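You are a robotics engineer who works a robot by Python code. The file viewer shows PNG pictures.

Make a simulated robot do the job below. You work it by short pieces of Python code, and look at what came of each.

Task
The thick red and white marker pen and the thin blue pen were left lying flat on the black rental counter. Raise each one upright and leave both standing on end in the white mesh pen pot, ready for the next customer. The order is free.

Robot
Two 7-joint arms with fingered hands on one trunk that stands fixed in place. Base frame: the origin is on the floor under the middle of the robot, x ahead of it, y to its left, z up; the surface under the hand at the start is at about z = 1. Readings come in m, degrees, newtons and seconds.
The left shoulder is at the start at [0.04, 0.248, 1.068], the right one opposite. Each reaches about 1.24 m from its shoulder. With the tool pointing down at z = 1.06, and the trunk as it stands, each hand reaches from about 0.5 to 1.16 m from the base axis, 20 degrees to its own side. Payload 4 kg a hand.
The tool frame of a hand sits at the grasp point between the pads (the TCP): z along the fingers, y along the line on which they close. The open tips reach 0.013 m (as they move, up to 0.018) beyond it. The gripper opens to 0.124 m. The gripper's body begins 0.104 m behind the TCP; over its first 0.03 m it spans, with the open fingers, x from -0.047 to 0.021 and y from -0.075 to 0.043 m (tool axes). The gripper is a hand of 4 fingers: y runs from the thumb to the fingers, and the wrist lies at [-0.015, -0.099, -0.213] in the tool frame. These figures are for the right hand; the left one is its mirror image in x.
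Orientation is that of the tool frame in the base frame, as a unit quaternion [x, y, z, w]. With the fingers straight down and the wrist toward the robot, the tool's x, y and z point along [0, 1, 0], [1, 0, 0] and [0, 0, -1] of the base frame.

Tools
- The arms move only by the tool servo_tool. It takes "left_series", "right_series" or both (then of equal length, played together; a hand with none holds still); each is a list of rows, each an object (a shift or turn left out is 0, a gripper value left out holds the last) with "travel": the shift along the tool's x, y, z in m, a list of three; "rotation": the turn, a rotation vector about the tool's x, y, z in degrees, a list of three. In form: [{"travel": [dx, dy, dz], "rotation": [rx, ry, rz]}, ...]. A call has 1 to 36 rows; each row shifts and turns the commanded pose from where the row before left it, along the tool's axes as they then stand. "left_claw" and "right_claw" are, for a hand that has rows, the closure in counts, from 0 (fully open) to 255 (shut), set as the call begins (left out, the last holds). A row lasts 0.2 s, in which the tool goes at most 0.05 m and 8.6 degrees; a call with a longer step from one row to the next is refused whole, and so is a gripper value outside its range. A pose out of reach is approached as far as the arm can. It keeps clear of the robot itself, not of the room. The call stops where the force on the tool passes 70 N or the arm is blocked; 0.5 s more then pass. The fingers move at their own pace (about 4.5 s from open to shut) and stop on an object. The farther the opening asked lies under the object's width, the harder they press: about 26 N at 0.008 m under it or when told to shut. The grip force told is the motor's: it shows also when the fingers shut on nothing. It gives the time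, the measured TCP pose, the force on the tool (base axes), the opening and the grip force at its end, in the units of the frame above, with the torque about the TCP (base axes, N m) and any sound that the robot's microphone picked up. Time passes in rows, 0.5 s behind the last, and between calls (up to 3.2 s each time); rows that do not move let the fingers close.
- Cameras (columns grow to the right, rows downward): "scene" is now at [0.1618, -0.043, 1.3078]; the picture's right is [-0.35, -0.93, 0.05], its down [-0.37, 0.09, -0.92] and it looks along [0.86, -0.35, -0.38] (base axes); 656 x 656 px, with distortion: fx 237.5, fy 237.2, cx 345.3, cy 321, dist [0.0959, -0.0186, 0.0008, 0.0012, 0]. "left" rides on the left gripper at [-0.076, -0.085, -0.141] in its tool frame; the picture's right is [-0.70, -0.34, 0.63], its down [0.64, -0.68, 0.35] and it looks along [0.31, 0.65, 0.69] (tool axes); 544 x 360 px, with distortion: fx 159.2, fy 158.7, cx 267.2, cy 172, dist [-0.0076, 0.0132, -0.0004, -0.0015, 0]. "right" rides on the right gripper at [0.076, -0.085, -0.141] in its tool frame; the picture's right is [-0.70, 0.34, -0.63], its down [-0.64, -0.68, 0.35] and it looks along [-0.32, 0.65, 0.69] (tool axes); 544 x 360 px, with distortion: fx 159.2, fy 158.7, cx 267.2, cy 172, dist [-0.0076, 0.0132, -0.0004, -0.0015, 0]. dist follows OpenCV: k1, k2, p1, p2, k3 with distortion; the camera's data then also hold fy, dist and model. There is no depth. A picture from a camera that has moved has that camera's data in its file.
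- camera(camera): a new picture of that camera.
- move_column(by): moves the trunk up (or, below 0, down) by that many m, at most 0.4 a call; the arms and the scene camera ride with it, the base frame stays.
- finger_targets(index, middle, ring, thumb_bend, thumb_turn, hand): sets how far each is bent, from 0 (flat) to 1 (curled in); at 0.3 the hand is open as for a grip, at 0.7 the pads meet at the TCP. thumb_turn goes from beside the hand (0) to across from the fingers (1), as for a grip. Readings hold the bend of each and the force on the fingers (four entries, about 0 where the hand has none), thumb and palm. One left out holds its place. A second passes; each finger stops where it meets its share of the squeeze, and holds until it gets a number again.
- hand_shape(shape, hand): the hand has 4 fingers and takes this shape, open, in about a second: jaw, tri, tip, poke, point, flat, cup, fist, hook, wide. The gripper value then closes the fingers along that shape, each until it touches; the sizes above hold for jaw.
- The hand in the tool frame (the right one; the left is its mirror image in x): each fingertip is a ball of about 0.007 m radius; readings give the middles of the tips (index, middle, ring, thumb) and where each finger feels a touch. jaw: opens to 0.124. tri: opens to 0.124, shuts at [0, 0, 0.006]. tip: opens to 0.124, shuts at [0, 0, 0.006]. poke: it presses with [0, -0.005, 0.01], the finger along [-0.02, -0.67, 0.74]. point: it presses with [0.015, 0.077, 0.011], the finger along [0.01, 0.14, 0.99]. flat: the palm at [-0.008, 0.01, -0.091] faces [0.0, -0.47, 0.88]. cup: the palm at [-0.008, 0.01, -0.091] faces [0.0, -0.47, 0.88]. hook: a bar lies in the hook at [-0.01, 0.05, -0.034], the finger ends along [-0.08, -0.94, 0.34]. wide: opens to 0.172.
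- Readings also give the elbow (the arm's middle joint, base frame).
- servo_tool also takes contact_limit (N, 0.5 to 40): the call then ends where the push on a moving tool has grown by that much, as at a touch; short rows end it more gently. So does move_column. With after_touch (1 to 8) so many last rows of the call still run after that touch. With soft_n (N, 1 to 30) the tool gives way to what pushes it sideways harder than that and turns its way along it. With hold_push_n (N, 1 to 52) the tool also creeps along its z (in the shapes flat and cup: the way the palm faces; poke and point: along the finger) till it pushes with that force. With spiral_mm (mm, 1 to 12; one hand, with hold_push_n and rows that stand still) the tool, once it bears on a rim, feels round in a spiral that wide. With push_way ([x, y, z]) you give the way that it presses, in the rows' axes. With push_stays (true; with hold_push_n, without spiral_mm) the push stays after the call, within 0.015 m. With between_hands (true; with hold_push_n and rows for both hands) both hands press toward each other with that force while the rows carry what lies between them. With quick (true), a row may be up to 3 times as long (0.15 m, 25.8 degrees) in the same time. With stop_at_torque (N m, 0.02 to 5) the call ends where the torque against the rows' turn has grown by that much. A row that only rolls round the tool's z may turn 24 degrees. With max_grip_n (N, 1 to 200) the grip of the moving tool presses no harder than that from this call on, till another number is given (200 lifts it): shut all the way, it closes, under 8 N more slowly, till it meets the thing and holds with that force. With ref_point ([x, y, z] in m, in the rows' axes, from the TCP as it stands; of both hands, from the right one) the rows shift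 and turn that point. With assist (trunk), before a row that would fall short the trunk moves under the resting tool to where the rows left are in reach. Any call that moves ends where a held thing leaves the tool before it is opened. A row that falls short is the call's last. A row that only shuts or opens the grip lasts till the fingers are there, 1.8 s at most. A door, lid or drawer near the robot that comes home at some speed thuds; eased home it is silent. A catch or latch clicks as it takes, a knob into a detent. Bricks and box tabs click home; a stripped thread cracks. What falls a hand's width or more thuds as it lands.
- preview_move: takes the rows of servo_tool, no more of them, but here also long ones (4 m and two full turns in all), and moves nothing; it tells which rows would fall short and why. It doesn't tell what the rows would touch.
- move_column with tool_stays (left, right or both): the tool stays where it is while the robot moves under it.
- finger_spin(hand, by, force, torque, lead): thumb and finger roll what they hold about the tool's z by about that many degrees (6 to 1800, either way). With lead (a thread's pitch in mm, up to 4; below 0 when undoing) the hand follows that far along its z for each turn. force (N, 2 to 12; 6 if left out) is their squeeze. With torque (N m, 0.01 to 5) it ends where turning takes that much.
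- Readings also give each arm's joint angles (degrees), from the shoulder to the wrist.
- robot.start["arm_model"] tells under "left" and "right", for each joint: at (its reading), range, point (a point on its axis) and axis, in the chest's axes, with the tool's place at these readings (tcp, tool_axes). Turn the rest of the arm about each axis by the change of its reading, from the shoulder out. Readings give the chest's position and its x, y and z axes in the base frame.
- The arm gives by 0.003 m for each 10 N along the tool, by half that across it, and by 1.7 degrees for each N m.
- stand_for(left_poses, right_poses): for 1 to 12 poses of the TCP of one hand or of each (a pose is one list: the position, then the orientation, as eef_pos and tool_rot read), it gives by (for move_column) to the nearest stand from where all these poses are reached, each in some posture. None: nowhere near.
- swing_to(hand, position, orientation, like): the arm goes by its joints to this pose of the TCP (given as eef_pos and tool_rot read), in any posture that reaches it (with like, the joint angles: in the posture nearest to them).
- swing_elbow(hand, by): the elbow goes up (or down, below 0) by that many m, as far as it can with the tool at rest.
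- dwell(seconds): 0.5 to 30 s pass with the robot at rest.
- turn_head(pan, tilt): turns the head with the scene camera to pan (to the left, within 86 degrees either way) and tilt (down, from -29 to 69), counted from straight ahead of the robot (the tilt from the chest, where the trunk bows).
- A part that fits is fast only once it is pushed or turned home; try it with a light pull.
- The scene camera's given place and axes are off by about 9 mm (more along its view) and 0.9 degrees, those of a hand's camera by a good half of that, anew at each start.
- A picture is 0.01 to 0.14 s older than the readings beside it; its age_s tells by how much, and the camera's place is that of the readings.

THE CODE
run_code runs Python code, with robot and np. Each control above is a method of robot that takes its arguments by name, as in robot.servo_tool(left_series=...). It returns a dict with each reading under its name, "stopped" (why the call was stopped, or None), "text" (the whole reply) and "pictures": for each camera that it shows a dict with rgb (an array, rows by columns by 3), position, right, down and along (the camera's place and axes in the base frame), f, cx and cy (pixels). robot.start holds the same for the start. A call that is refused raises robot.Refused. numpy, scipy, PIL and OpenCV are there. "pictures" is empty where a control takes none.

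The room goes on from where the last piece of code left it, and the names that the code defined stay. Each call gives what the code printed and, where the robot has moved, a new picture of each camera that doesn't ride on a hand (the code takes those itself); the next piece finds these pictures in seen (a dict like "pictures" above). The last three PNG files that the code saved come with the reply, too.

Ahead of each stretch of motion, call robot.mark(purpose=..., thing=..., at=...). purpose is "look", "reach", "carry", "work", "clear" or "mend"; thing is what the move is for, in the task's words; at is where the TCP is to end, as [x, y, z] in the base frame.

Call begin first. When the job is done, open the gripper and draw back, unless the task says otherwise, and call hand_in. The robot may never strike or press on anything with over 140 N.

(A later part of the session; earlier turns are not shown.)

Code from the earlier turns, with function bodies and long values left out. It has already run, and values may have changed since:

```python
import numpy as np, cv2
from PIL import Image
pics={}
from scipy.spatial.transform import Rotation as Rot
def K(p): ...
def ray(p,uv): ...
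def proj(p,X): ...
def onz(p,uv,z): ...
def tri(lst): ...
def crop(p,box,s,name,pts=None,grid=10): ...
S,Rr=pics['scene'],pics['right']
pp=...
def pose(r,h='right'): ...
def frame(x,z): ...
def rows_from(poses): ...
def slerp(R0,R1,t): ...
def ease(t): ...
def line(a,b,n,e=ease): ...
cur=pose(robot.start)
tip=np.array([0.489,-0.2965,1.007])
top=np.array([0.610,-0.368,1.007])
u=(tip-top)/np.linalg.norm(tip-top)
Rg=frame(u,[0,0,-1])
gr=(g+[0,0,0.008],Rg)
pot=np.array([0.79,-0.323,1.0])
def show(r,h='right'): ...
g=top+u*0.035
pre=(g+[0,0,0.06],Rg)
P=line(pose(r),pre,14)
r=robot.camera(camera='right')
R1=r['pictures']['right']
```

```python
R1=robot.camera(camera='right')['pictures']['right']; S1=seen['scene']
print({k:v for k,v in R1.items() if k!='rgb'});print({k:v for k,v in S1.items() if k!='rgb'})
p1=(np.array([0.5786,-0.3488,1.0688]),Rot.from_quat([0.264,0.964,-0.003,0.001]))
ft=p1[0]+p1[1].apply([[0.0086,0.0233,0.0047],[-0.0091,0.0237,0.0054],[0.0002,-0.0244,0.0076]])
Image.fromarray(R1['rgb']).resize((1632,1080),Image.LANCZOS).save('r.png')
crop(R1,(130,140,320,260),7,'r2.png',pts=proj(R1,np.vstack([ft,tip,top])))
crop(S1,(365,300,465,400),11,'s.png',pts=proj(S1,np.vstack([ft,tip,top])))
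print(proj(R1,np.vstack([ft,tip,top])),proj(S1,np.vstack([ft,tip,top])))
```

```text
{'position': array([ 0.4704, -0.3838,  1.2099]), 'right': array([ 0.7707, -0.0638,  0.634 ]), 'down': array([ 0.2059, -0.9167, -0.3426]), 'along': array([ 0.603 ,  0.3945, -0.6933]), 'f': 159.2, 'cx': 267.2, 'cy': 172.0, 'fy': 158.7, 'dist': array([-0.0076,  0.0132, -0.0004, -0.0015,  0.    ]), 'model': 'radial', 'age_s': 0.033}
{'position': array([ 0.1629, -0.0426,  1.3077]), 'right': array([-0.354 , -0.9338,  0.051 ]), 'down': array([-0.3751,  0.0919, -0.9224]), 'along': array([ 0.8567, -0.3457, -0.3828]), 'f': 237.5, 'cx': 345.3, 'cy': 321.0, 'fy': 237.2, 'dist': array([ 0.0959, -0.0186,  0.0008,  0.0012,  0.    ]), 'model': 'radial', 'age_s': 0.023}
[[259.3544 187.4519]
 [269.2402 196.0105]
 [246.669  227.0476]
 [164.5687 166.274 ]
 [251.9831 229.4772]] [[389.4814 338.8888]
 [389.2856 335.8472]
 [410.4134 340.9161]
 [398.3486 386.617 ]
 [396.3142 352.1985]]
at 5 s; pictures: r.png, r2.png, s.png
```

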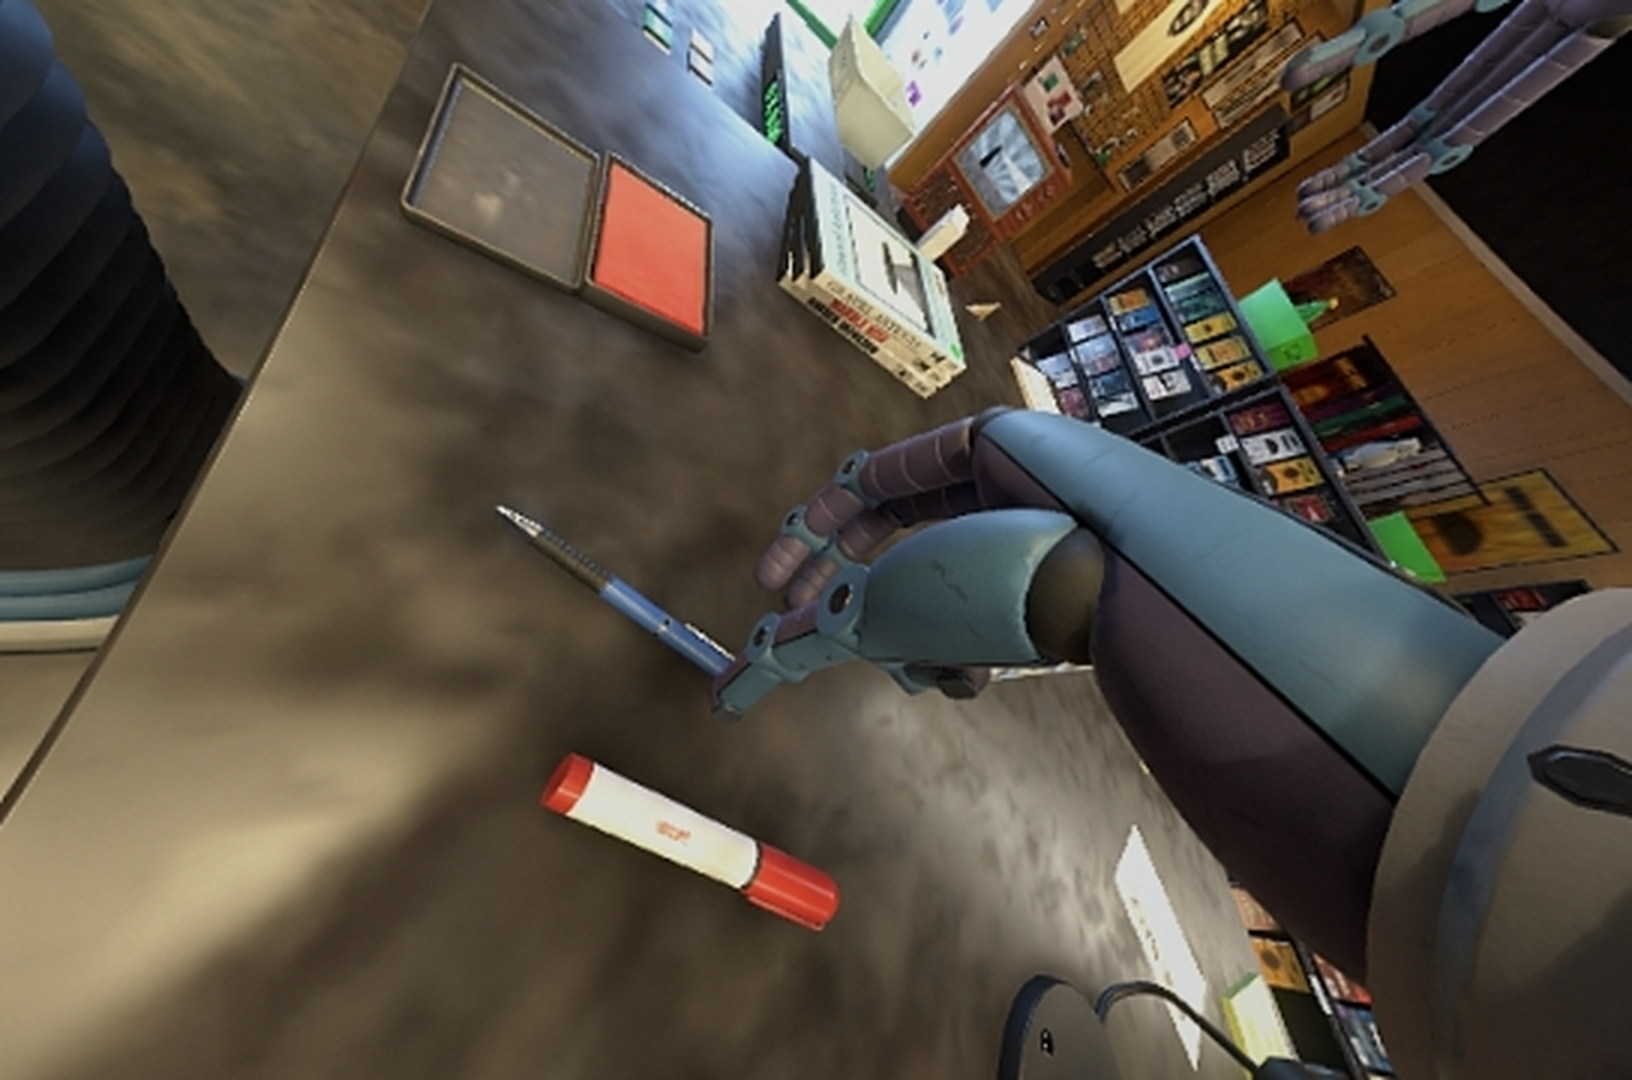

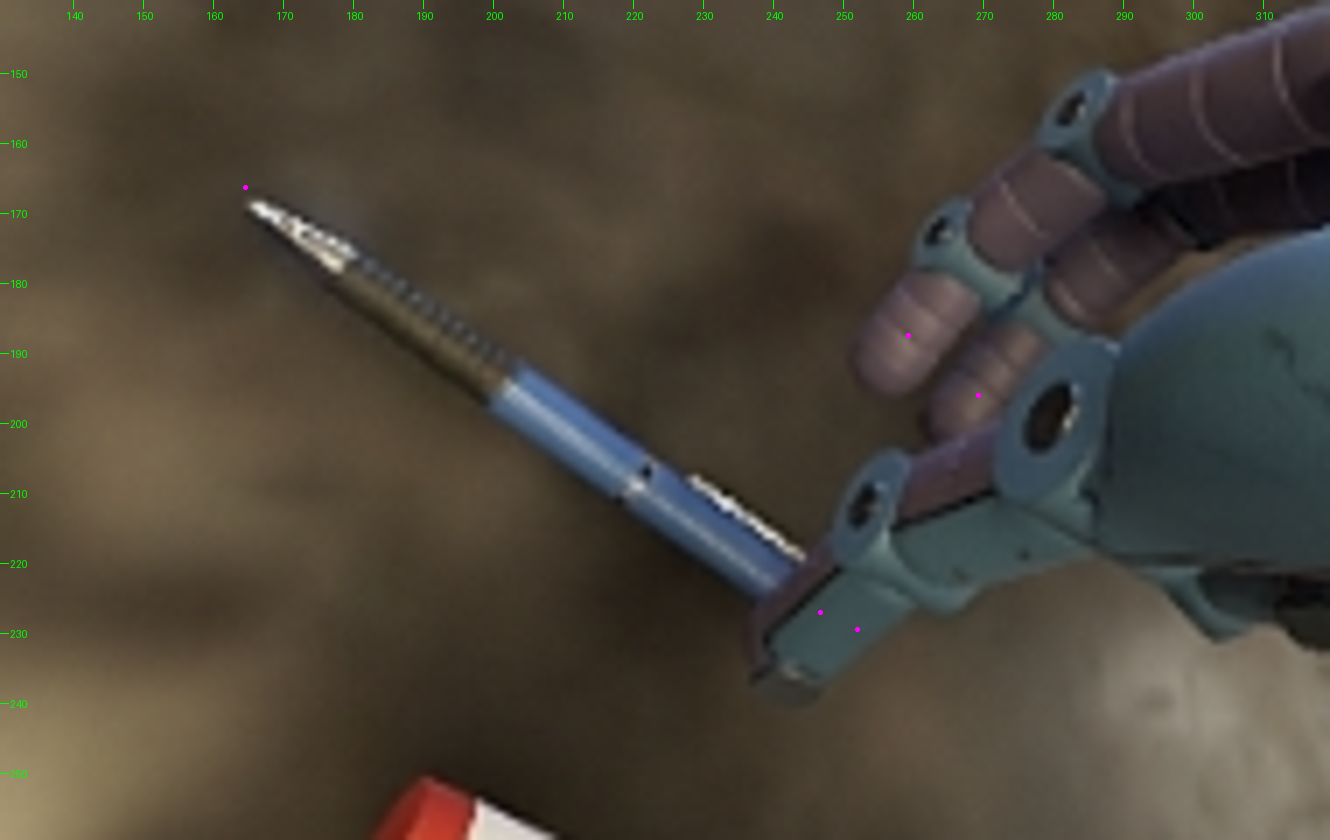

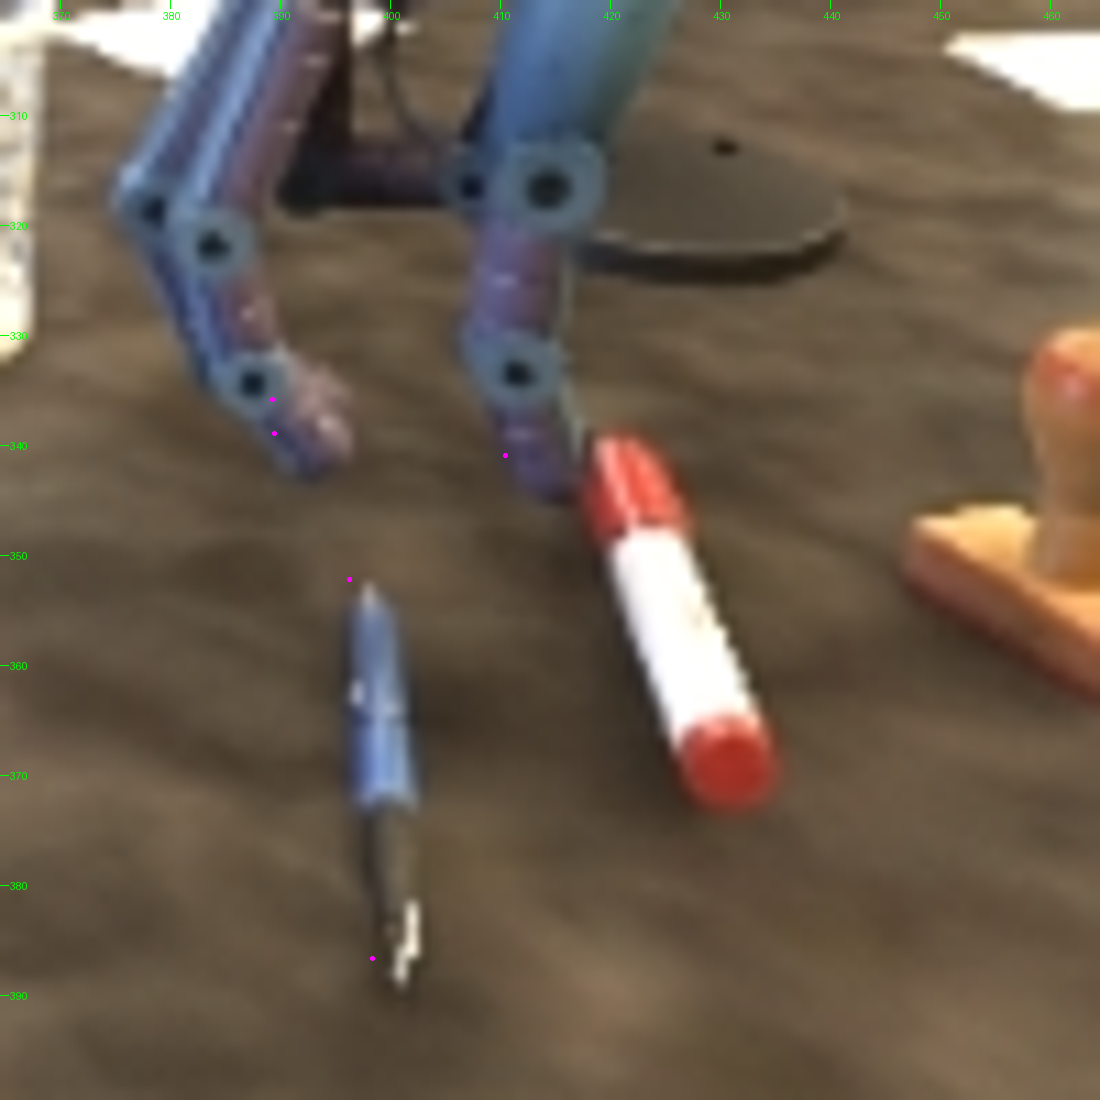

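```python
crop(R1,(170,235,370,360),7,'a.png')
crop(R1,(125,10,335,140),7,'b.png')
crop(Rr,(0,0,160,125),8,'c.png')
```

```text
at 5 s; pictures: a.png, b.png, c.png
```

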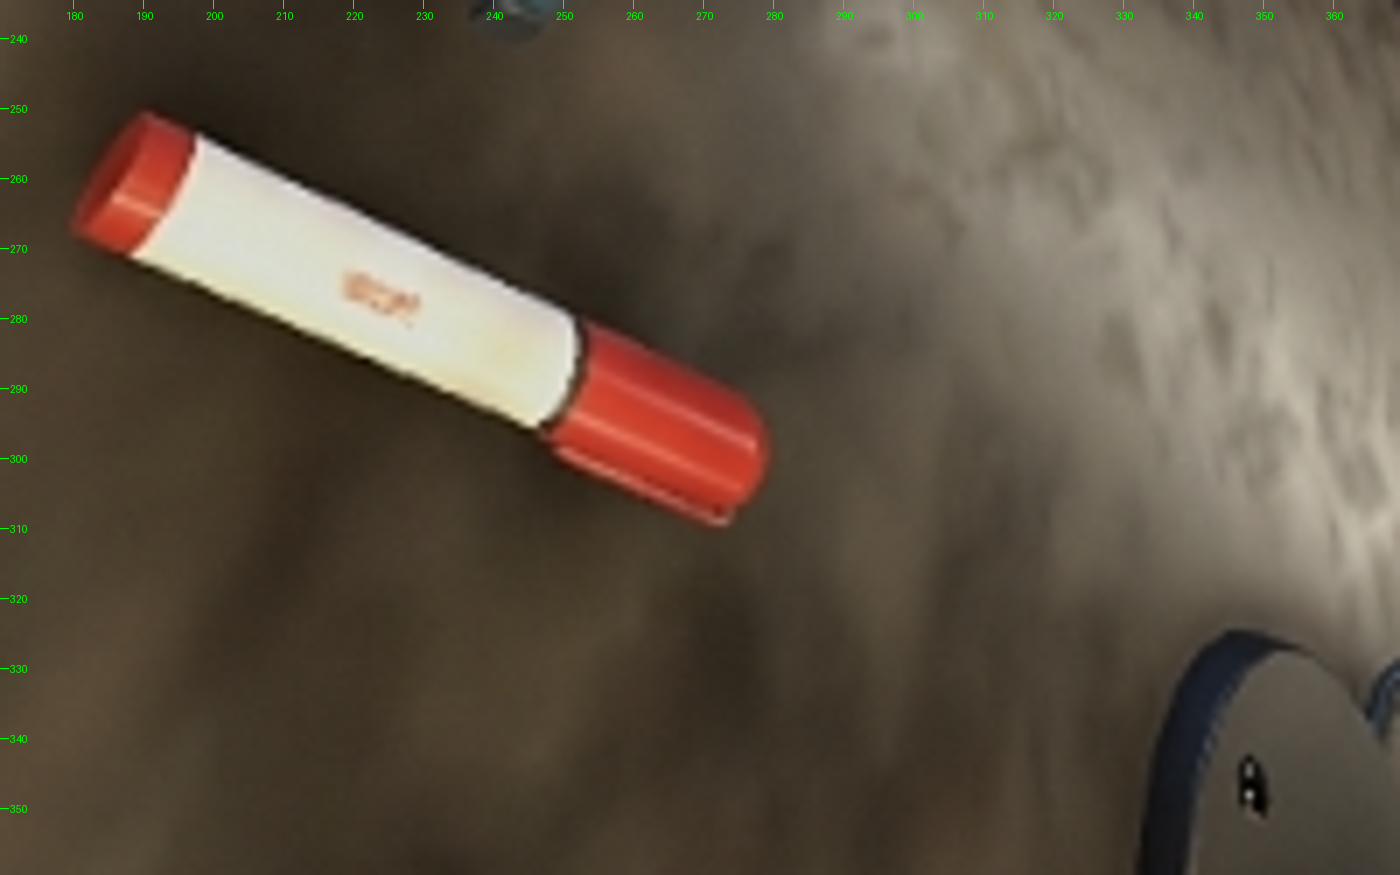

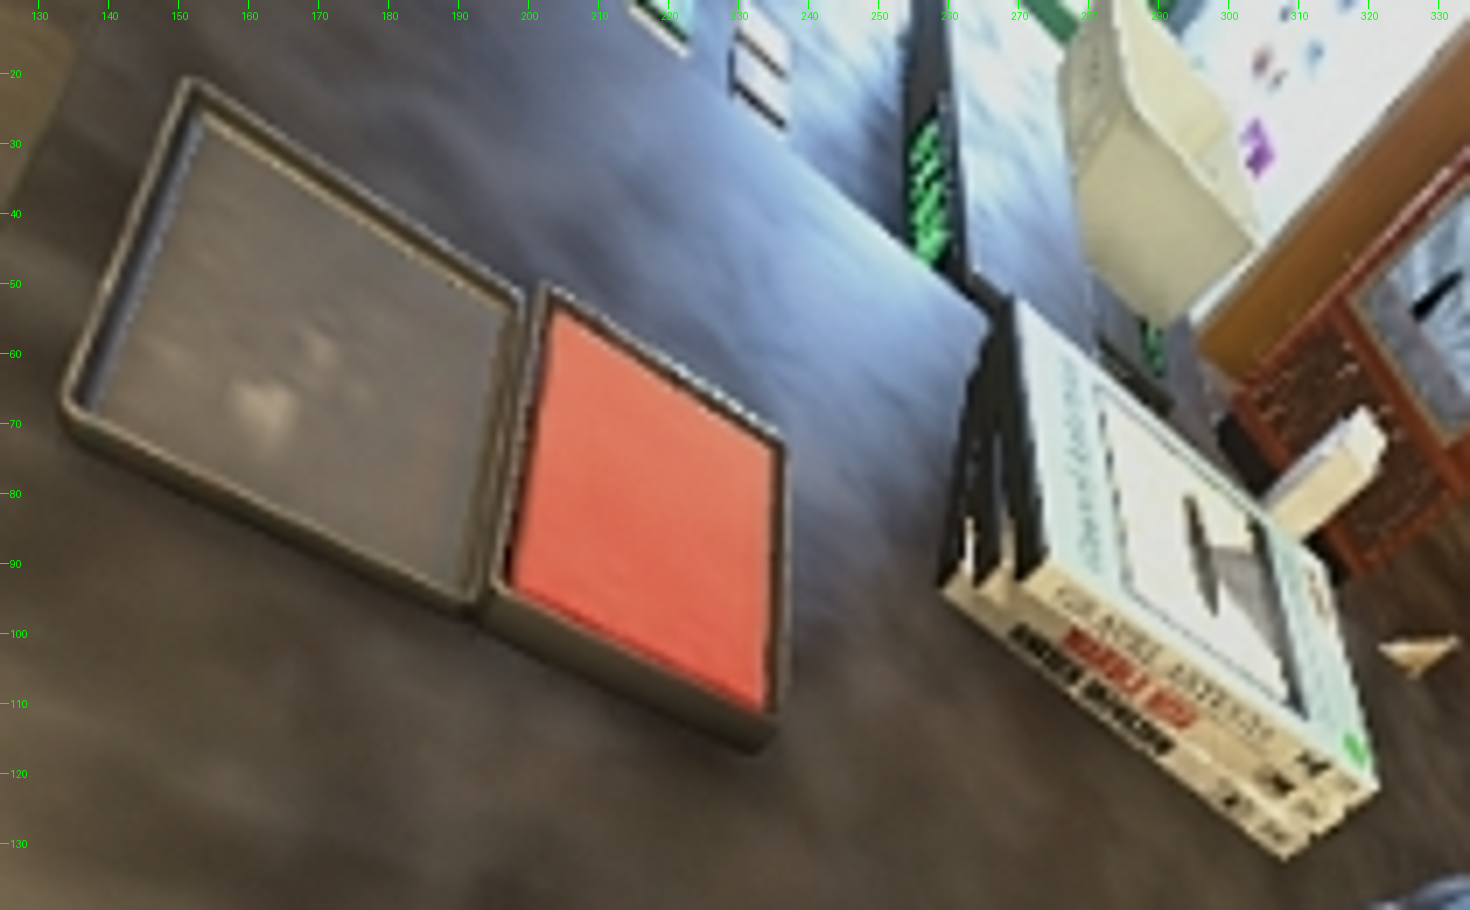

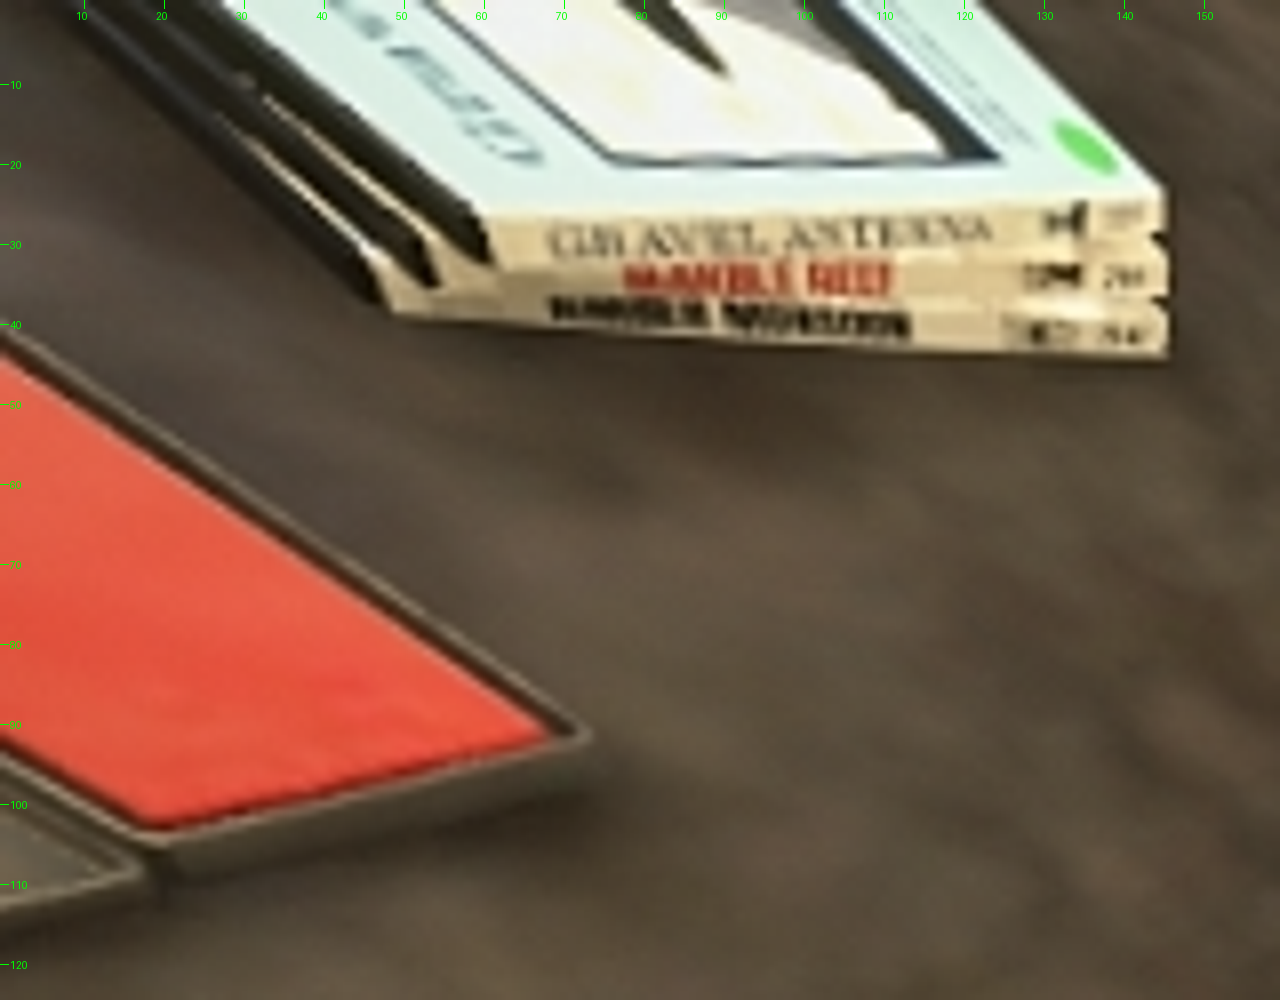

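```python
crop(S,(195,305,360,450),8,'a.png')
p0=pose(robot.start)
ft0=p0[0]+p0[1].apply(robot.start['right_fingertips'])
pl=pose(robot.start,'left'); ftl=pl[0]+pl[1].apply(robot.start['left_fingertips'])
crop(S,(475,215,600,270),10,'b.png',pts=proj(S,ft0))
crop(Rr,(200,145,310,305),7,'c.png',pts=proj(Rr,ft0))
print(proj(S,ft0),proj(Rr,ft0),proj(S,ftl),proj(R1,ftl))
```

```text
[[482.2243 250.4216]
 [487.6229 251.0138]
 [494.9125 247.4629]
 [565.2949 256.7292]] [[271.4895 165.4526]
 [278.1008 172.6434]
 [290.0171 178.6316]
 [227.7215 277.4116]] [[247.4829 224.3718]
 [241.0573 223.9407]
 [233.7473 221.3767]
 [244.0434 223.9769]] [[439.2725  73.1482]
 [435.8836  68.4032]
 [435.6971  62.2326]
 [433.0463  22.8414]]
at 5 s; pictures: a.png, b.png, c.png
```

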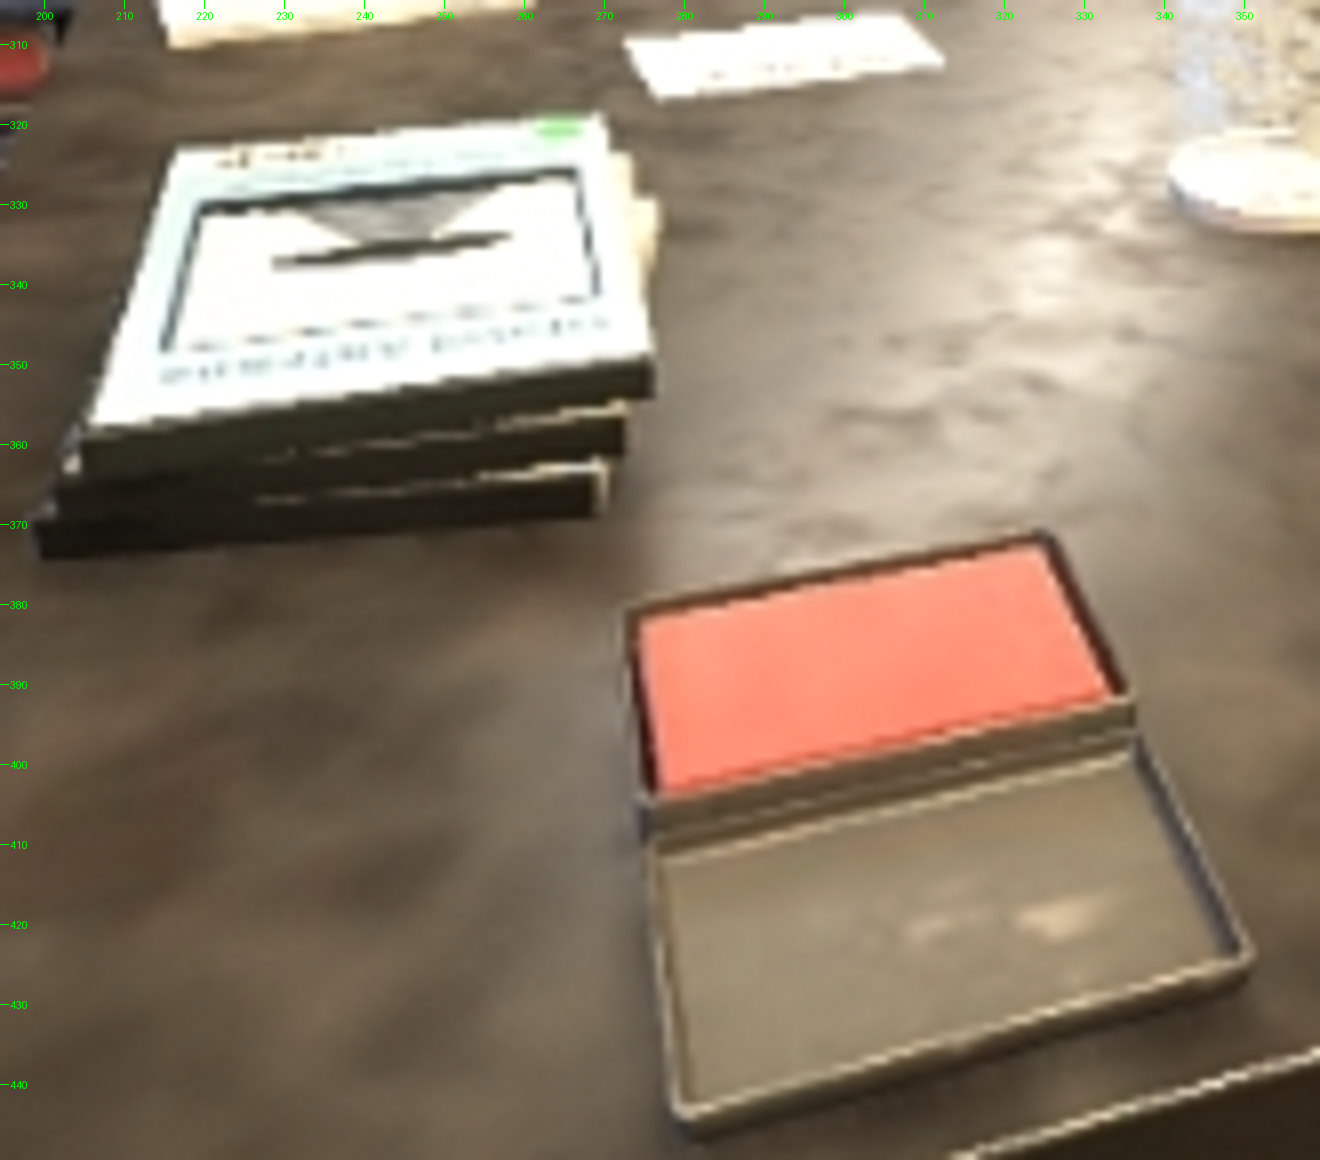

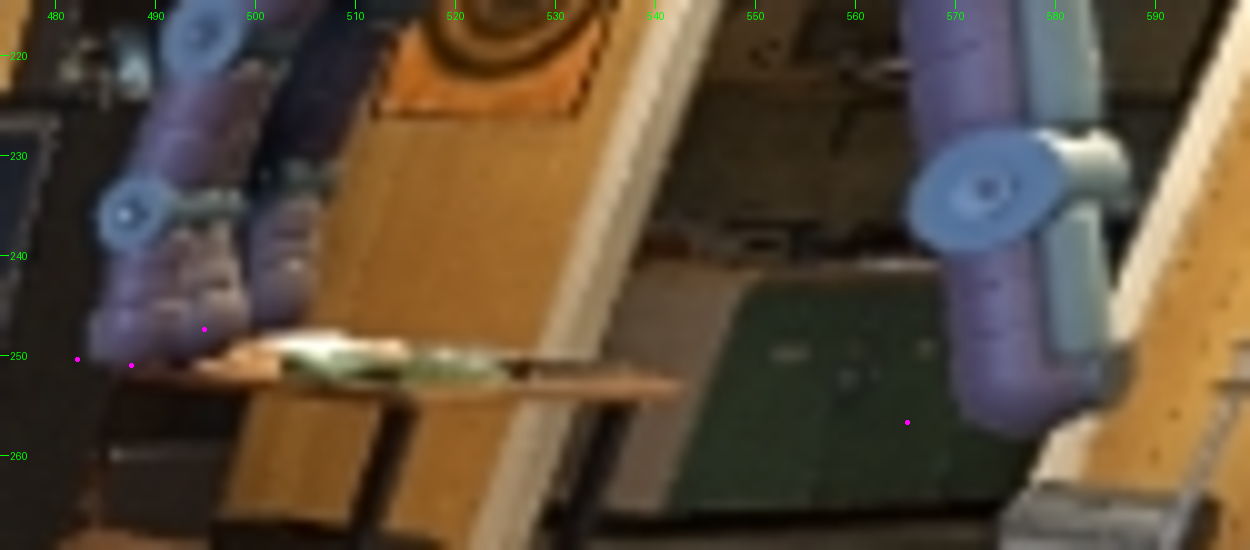

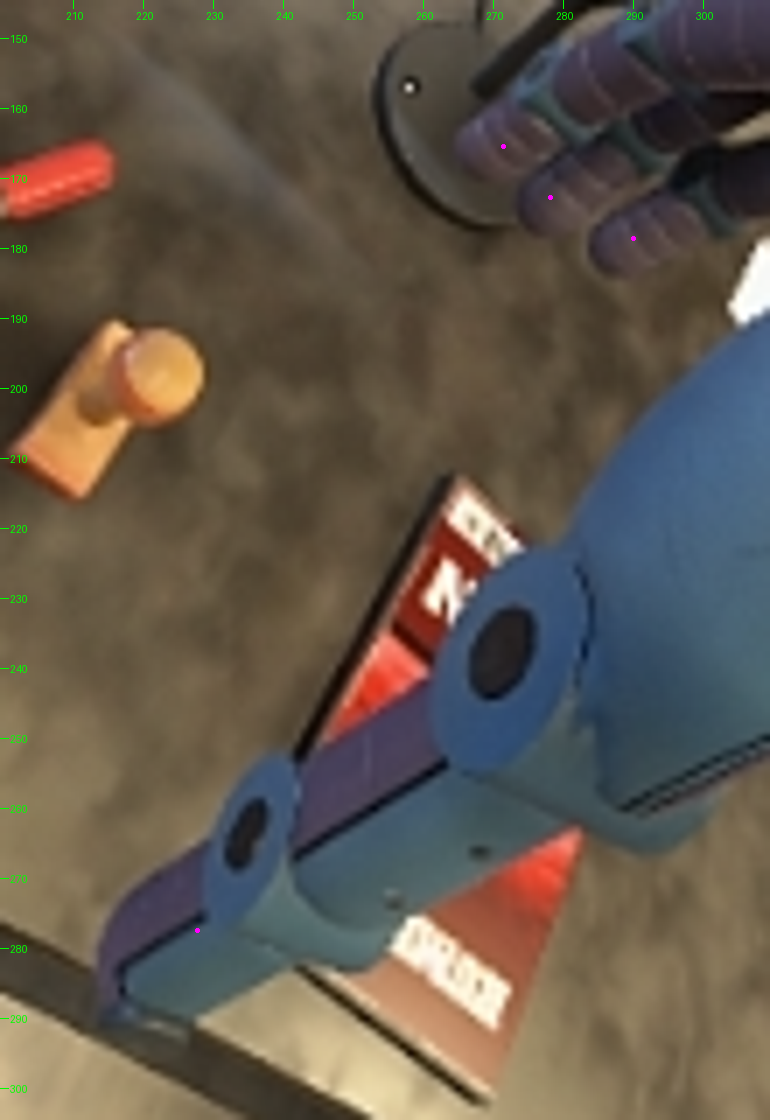

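```python
from scipy.optimize import least_squares
V={'S':(S,0),'S1':(S1,0),'R0':(Rr,1),'R1':(R1,1)}
obs={
'pen_tip':{'S':(400.5,388.7),'R0':(96.6,167),'R1':(165,168.4)},
'pen_blue0':{'S':(399.1,373.5),'R0':(133.5,161),'R1':(201.4,194.5)},
'pen_ring':{'S':(398.7,365.6),'R0':(151,158.1),'R1':(220.2,208.3)},
'pen_top':{'S':(398,353.2),'R0':(177.8,154)},
'mk_butt':{'S':(430.4,369.4),'R0':(161.5,185),'R1':(184.9,259)},
'mk_cap0':{'R0':(198.5,172.6),'R1':(249,288)},
'mk_cap':{'S':(420.3,341.8),'R0':(214.3,167.5),'R1':(274.6,299)},
'mk_logo':{'R0':(183,177.8),'R1':(223.8,277)},
'screw':{'S':(415,318),'R0':(258.3,157),'R1':(348.4,347)},
'pad_fr':{'S':(324.5,372.5),'R0':(68.5,91.3),'R1':(233.5,111.3)},
'pad_fl':{'S':(274.2,382),'R1':(203.4,53.2)},
'pad_nr':{'S':(335.5,391.7),'R0':(18.3,104.5),'R1':(195,93.3)},
'lid_nr':{'S':(350.5,424),'R1':(133.7,67)},
'lid_nl':{'S':(279.8,444),'R1':(151.5,20.8)},
'green':{'S':(264.3,320.5),'R0':(135.2,17.9),'R1':(318,116.6)},
'v_fr':{'S':(269.7,318.7),'R0':(145,23.5),'R1':(321.3,121.7)},
'v_nr':{'S':(276,348.5),'R0':(59.5,26.3),'R1':(274,88.5)},
'v_nl':{'S':(205,357.7),'R1':(269,52)},
'v_bfr':{'R0':(145.3,44),'R1':(308,132.4)},
'v_bnr':{'S':(269,369.2),'R0':(48.5,38.6),'R1':(259,94.3)},
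'pot_top':{'S':(355.3,299.8),'R0':(217.3,89.1)},
'pot_bot':{'S':(354,327.2),'R0':(206,109.4)},
}
known=[('S',ft0[0],(487.5,247)),('S',ft0[1],(494.5,247)),('S',ft0[2],(502,243)),('S',ft0[3],(577,251.5)),
('S1',ft[0],(392.3,339.2)),('S1',ft[2],(413.8,341)),
('R0',ft0[0],(270,165.5)),('R0',ft0[1],(278.7,173)),('R0',ft0[2],(289,178.7)),('R1',ft[0],(257.8,189.3)),('R1',ft[1],(267.8,197.5)),('R1',ft[2],(244.5,229)),('R0',ft0[3],(224,280))]
def corr(p,e):
    M=np.stack([p['right'],p['down'],p['along']],1)
    q=dict(p); q['position']=p['position']+M@e[:3]
    M=M@Rot.from_rotvec(e[3:]).as_matrix(); q['right'],q['down'],q['along']=M.T
    return q
def BA():
    names=list(obs)
    X0=np.concatenate([np.zeros(12)]+[tri([(V[v][0],uv) for v,uv in obs[n].items()])[0] for n in names])
    def res(x):
        C={v:corr(p,x[6*i:6*i+6]) for v,(p,i) in V.items()}
        out=[x[:3]/.008,x[3:6]/.012,x[6:9]/.004,x[9:12]/.007]
        for j,n in enumerate(names):
            for v,uv in obs[n].items(): out.append((proj(C[v],x[12+3*j:15+3*j])[0]-uv)/.6)
        for v,X,uv in known: out.append((proj(C[v],X)[0]-uv)/1.5)
        return np.concatenate(out)
    s=least_squares(res,X0,loss='soft_l1',x_scale=.01)
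    cov=np.linalg.inv(s.jac.T@s.jac); sd=np.sqrt(np.diag(cov))
    print('rms',np.sqrt(np.mean(s.fun**2)),s.x[:6],s.x[6:12])
    L={n:s.x[12+3*j:15+3*j] for j,n in enumerate(names)}
    for j,n in enumerate(names): print(n,L[n],sd[12+3*j:15+3*j])
    return s.x[:6],s.x[6:12],L
eS,eR,L=BA()
```

```text
rms 2.658591434524139 [-0.0015  0.0092  0.0151  0.0139 -0.0041 -0.0001] [ 0.0028 -0.0006  0.0031 -0.001  -0.0066 -0.0075]
pen_tip [ 0.4926 -0.2965  1.0017] [0.001  0.0012 0.0025]
pen_blue0 [ 0.5381 -0.3229  1.0019] [0.0013 0.001  0.0026]
pen_ring [ 0.5646 -0.3389  1.0025] [0.0015 0.001  0.0027]
pen_top [ 0.6136 -0.368   1.0035] [0.0022 0.0014 0.0029]
mk_butt [ 0.5276 -0.3958  1.0062] [0.0012 0.0007 0.0027]
mk_cap0 [ 0.6036 -0.4349  1.0122] [0.0039 0.0016 0.0061]
mk_cap [ 0.6466 -0.4561  1.0086] [0.003  0.0016 0.0035]
mk_logo [ 0.5661 -0.4168  1.0194] [0.0035 0.0013 0.0073]
screw [ 0.7937 -0.5478  1.0142] [0.0056 0.0033 0.0041]
pad_fr [ 0.5754 -0.1661  1.0092] [0.0018 0.002  0.0024]
pad_fl [ 0.5393 -0.0651  1.0299] [0.0046 0.0029 0.0041]
pad_nr [ 0.5102 -0.1687  1.01  ] [0.0014 0.0019 0.0023]
lid_nr [ 0.4374 -0.1691  1.0043] [0.0011 0.0021 0.0021]
lid_nl [ 0.437  -0.0623  1.0031] [0.0015 0.0028 0.0021]
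green [ 0.8266 -0.0643  1.0374] [0.0043 0.0032 0.0029]
v_fr [ 0.8377 -0.0792  1.0378] [0.0046 0.0032 0.003 ]
v_nr [ 0.6564 -0.0787  1.037 ] [0.0027 0.0027 0.0025]
v_nl [0.6544 0.0527 1.0363] [0.0034 0.0038 0.0025]
v_bfr [ 0.824  -0.0957  0.9975] [0.0085 0.0065 0.0067]
v_bnr [ 0.6468 -0.0607  0.9942] [0.0026 0.0029 0.0028]
pot_top [ 0.7943 -0.321   1.0932] [0.0042 0.002  0.003 ]
pot_bot [ 0.7937 -0.3228  1.0043] [0.0043 0.0021 0.0037]
at 5 s; pictures: none, as the robot has not moved
```

```python
obs['pad_fl']={'S':(274.2,382),'R1':(234.5,74.3)}
eS,eR,L=BA()
R1c=corr(R1,eR)
for z in (1.002,1.005):
    print(z,[onz(R1c,obs[n]['R1'],z) for n in ('pen_tip','pen_blue0','pen_ring')])
print('pen dia',np.linalg.norm(onz(R1c,(203.3,191.4),1.004)-onz(R1c,(199.3,197.6),1.004)))
print('mk dia',np.linalg.norm(onz(R1c,(197.7,253.5),1.008)-onz(R1c,(188,271.3),1.008)),np.linalg.norm(onz(R1c,(254,280.2),1.008)-onz(R1c,(247,297),1.008)))
```

```text
rms 0.44165965840935417 [-0.001   0.0075  0.0149  0.0113 -0.0048  0.0006] [ 0.0028 -0.0005  0.0033 -0.001  -0.0067 -0.0071]
pen_tip [ 0.4926 -0.2966  1.002 ] [0.001  0.0012 0.0024]
pen_blue0 [ 0.5381 -0.323   1.002 ] [0.0013 0.001  0.0026]
pen_ring [ 0.5646 -0.339   1.0026] [0.0015 0.001  0.0026]
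pen_top [ 0.6136 -0.3681  1.0035] [0.0022 0.0014 0.0029]
mk_butt [ 0.5276 -0.3957  1.0064] [0.0012 0.0007 0.0027]
mk_cap0 [ 0.6037 -0.4349  1.0119] [0.0039 0.0016 0.0061]
mk_cap [ 0.6467 -0.4561  1.0083] [0.003  0.0016 0.0035]
mk_logo [ 0.5662 -0.4168  1.0191] [0.0035 0.0013 0.0073]
screw [ 0.7943 -0.5481  1.0135] [0.0057 0.0033 0.0041]
pad_fr [ 0.5755 -0.1662  1.0093] [0.0018 0.002  0.0024]
pad_fl [ 0.5755 -0.0666  1.0081] [0.0021 0.0027 0.0024]
pad_nr [ 0.5103 -0.1688  1.0102] [0.0014 0.0019 0.0023]
lid_nr [ 0.4376 -0.1694  1.0046] [0.0011 0.0021 0.0021]
lid_nl [ 0.4373 -0.0624  1.0033] [0.0015 0.0027 0.002 ]
green [ 0.827  -0.0642  1.0372] [0.0043 0.0032 0.0029]
v_fr [ 0.838  -0.0791  1.0376] [0.0045 0.0032 0.003 ]
v_nr [ 0.6565 -0.0787  1.037 ] [0.0027 0.0027 0.0025]
v_nl [0.655  0.0529 1.0364] [0.0034 0.0038 0.0025]
v_bfr [ 0.8245 -0.0955  0.9971] [0.0085 0.0065 0.0066]
v_bnr [ 0.647  -0.0606  0.9941] [0.0026 0.0029 0.0027]
pot_top [ 0.7945 -0.3211  1.093 ] [0.0042 0.002  0.003 ]
pot_bot [ 0.794  -0.3228  1.0039] [0.0043 0.0021 0.0037]
1.002 [array([ 0.493, -0.297,  1.002]), array([ 0.5381, -0.3232,  1.002 ]), array([ 0.5647, -0.339 ,  1.002 ])]
1.005 [array([ 0.4927, -0.2983,  1.005 ]), array([ 0.5372, -0.324 ,  1.005 ]), array([ 0.5634, -0.3397,  1.005 ])]
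pen dia 0.00963774406747481
mk dia 0.017554974987316455 0.018677249407736896
at 5 s; pictures: none, as the robot has not moved
```

```python
tip=np.array([0.4927,-0.2970,1.003]);top=np.array([0.6136,-0.3683,1.003]);u=(tip-top)/np.linalg.norm(tip-top)
Rg=frame(u,[0,0,-1])*Rot.from_rotvec([3,0,0],degrees=True)
g=tip-u*0.107
robot.mark(purpose='reach',thing='thin blue pen',at=[float(g[0]),float(g[1]),1.012])
a=(np.array([g[0],g[1],1.019]),Rg)
P=line(p1,a,11,lambda t:1-(1-t)**1.3)+[(np.array([g[0],g[1],z]),Rg) for z in np.arange(1.018,1.0045,-0.001)]
r=robot.servo_tool(right_series=rows_from(P),contact_limit=2.5); show(r)
R2=robot.camera(camera='right')['pictures']['right']
crop(R2,(110,90,330,270),6,'r.png')
print(g)
```

```text
stopped stopped in row 19 (right hand): the force on the tool changed by as much as was asked; the commanded pose now lies on the row's line, as far along as the tool got t 9.1
  eef_pos [0.5865, -0.3524, 1.0133]
  tool_rot [0.261, 0.965, -0.022, -0.005]
  force [0.1, -1.4, 0.2]
  ft_torque [0.01, -0.01, -0.01]
  opening 0.0331
  grip_force 0.1
  bend [0.6, 0.6, 0.95, 0.59, 1.0]
  finger forces [0.2, 0.1, 0.0, 0.0, 0.2, 0.1]
  fingertips [[0.0086, 0.0233, 0.0047], [-0.0091, 0.0237, 0.0054], [-0.0224, -0.0104, -0.067], [0.0002, -0.0244, 0.0076]]
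  joint angles [-13.9, 114.4, 31.0, 120.0, 126.3, -52.3, -25.2]
  elbow [0.1592, -0.7164, 1.2699]
right_shape: tri
right joints allow a turn about the tool's z of: [190.0, -160.0]
trunk travel left (down, up): [-0.231, 0.247]
chest position: [0.0061, -0.0034, 1.0721]
stopped in row 19 (right hand): the force on the tool changed by as much as was asked; the commanded pose now lies on the row's line, as far along as the tool got
[ 0.5849 -0.3514  1.003 ]
at 9 s; pictures: scene, r.png
```

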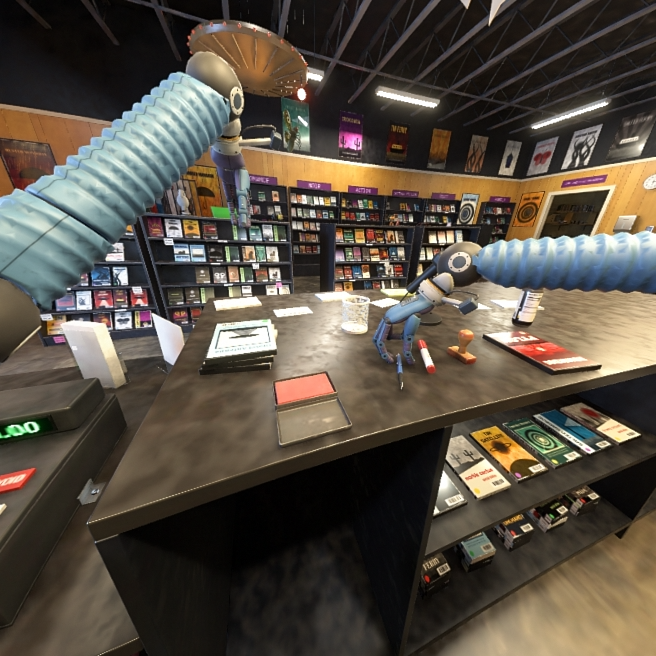

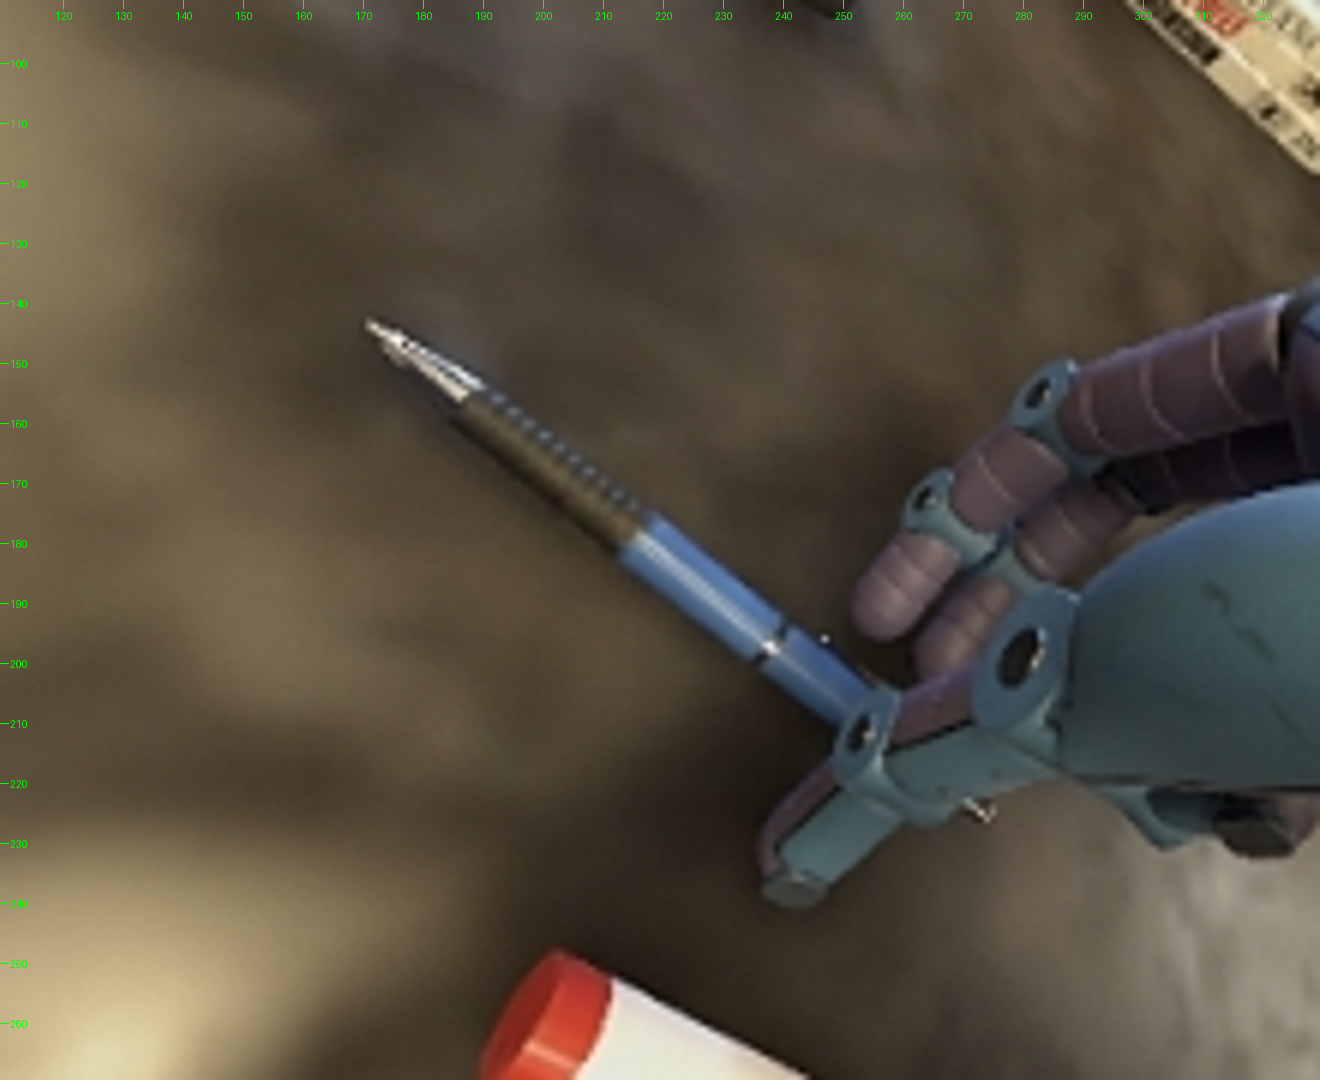

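```python
r2=r
V['R2']=(R2,1)
obs['pen_tip']['R2']=(170.6,143);obs['pen_blue0']['R2']=(215.3,178.5);obs['pen_ring']['R2']=(238,197);obs['pen_top']['R2']=(274.2,225);obs['mk_butt']['R2']=(195.5,259.5)
del obs['mk_butt']['R2']
eS,eR,L=BA()
p2=pose(r2)
for n in ('pen_tip','pen_blue0','pen_ring','pen_top'): print(n,p2[1].inv().apply(L[n]-p2[0]))
crop(seen['scene'],(365,310,465,400),11,'s.png')
Image.fromarray(R2['rgb']).resize((1632,1080),Image.LANCZOS).save('r.png')
```

```text
rms 0.5118207459123852 [ 0.0008  0.0082  0.0169  0.0139 -0.006   0.0004] [ 0.0021 -0.0005  0.0027 -0.     -0.004  -0.0086]
pen_tip [ 0.4928 -0.2973  1.0031] [0.001  0.0012 0.0022]
pen_blue0 [ 0.538  -0.3235  1.0035] [0.0013 0.0009 0.0024]
pen_ring [ 0.5646 -0.3396  1.0042] [0.0016 0.0009 0.0025]
pen_top [ 0.6137 -0.3683  1.0059] [0.0022 0.0009 0.0028]
mk_butt [ 0.5271 -0.3957  1.008 ] [0.0013 0.0007 0.0026]
mk_cap0 [ 0.6042 -0.4351  1.0112] [0.0039 0.0016 0.0062]
mk_cap [ 0.6456 -0.4557  1.01  ] [0.0032 0.0017 0.0036]
mk_logo [ 0.5665 -0.417   1.0183] [0.0034 0.0013 0.0072]
screw [ 0.7938 -0.5478  1.0147] [0.0055 0.0032 0.004 ]
pad_fr [ 0.5745 -0.1676  1.0109] [0.0018 0.0019 0.0023]
pad_fl [ 0.5744 -0.0685  1.0097] [0.0021 0.0026 0.0023]
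pad_nr [ 0.5097 -0.1703  1.0116] [0.0014 0.0018 0.0022]
lid_nr [ 0.4374 -0.1708  1.0059] [0.0011 0.002  0.002 ]
lid_nl [ 0.437  -0.0645  1.0046] [0.0015 0.0026 0.002 ]
green [ 0.8245 -0.0659  1.0391] [0.0043 0.0031 0.0028]
v_fr [ 0.8357 -0.0807  1.0395] [0.0045 0.003  0.0029]
v_nr [ 0.655  -0.0805  1.0385] [0.0027 0.0025 0.0024]
v_nl [0.653  0.0503 1.0381] [0.0034 0.0036 0.0024]
v_bfr [ 0.8213 -0.0978  1.    ] [0.0083 0.0063 0.0064]
v_bnr [ 0.6456 -0.0626  0.9959] [0.0026 0.0027 0.0026]
pot_top [ 0.7928 -0.3213  1.0946] [0.0042 0.0019 0.003 ]
pot_bot [ 0.7926 -0.3231  1.0058] [0.0043 0.002  0.0037]
pen_tip [0.1087 0.0008 0.01  ]
pen_blue0 [0.0565 0.0009 0.0096]
pen_ring [0.0254 0.0005 0.0091]
pen_top [-0.0315  0.0003  0.0075]
at 9 s; pictures: s.png, r.png
```

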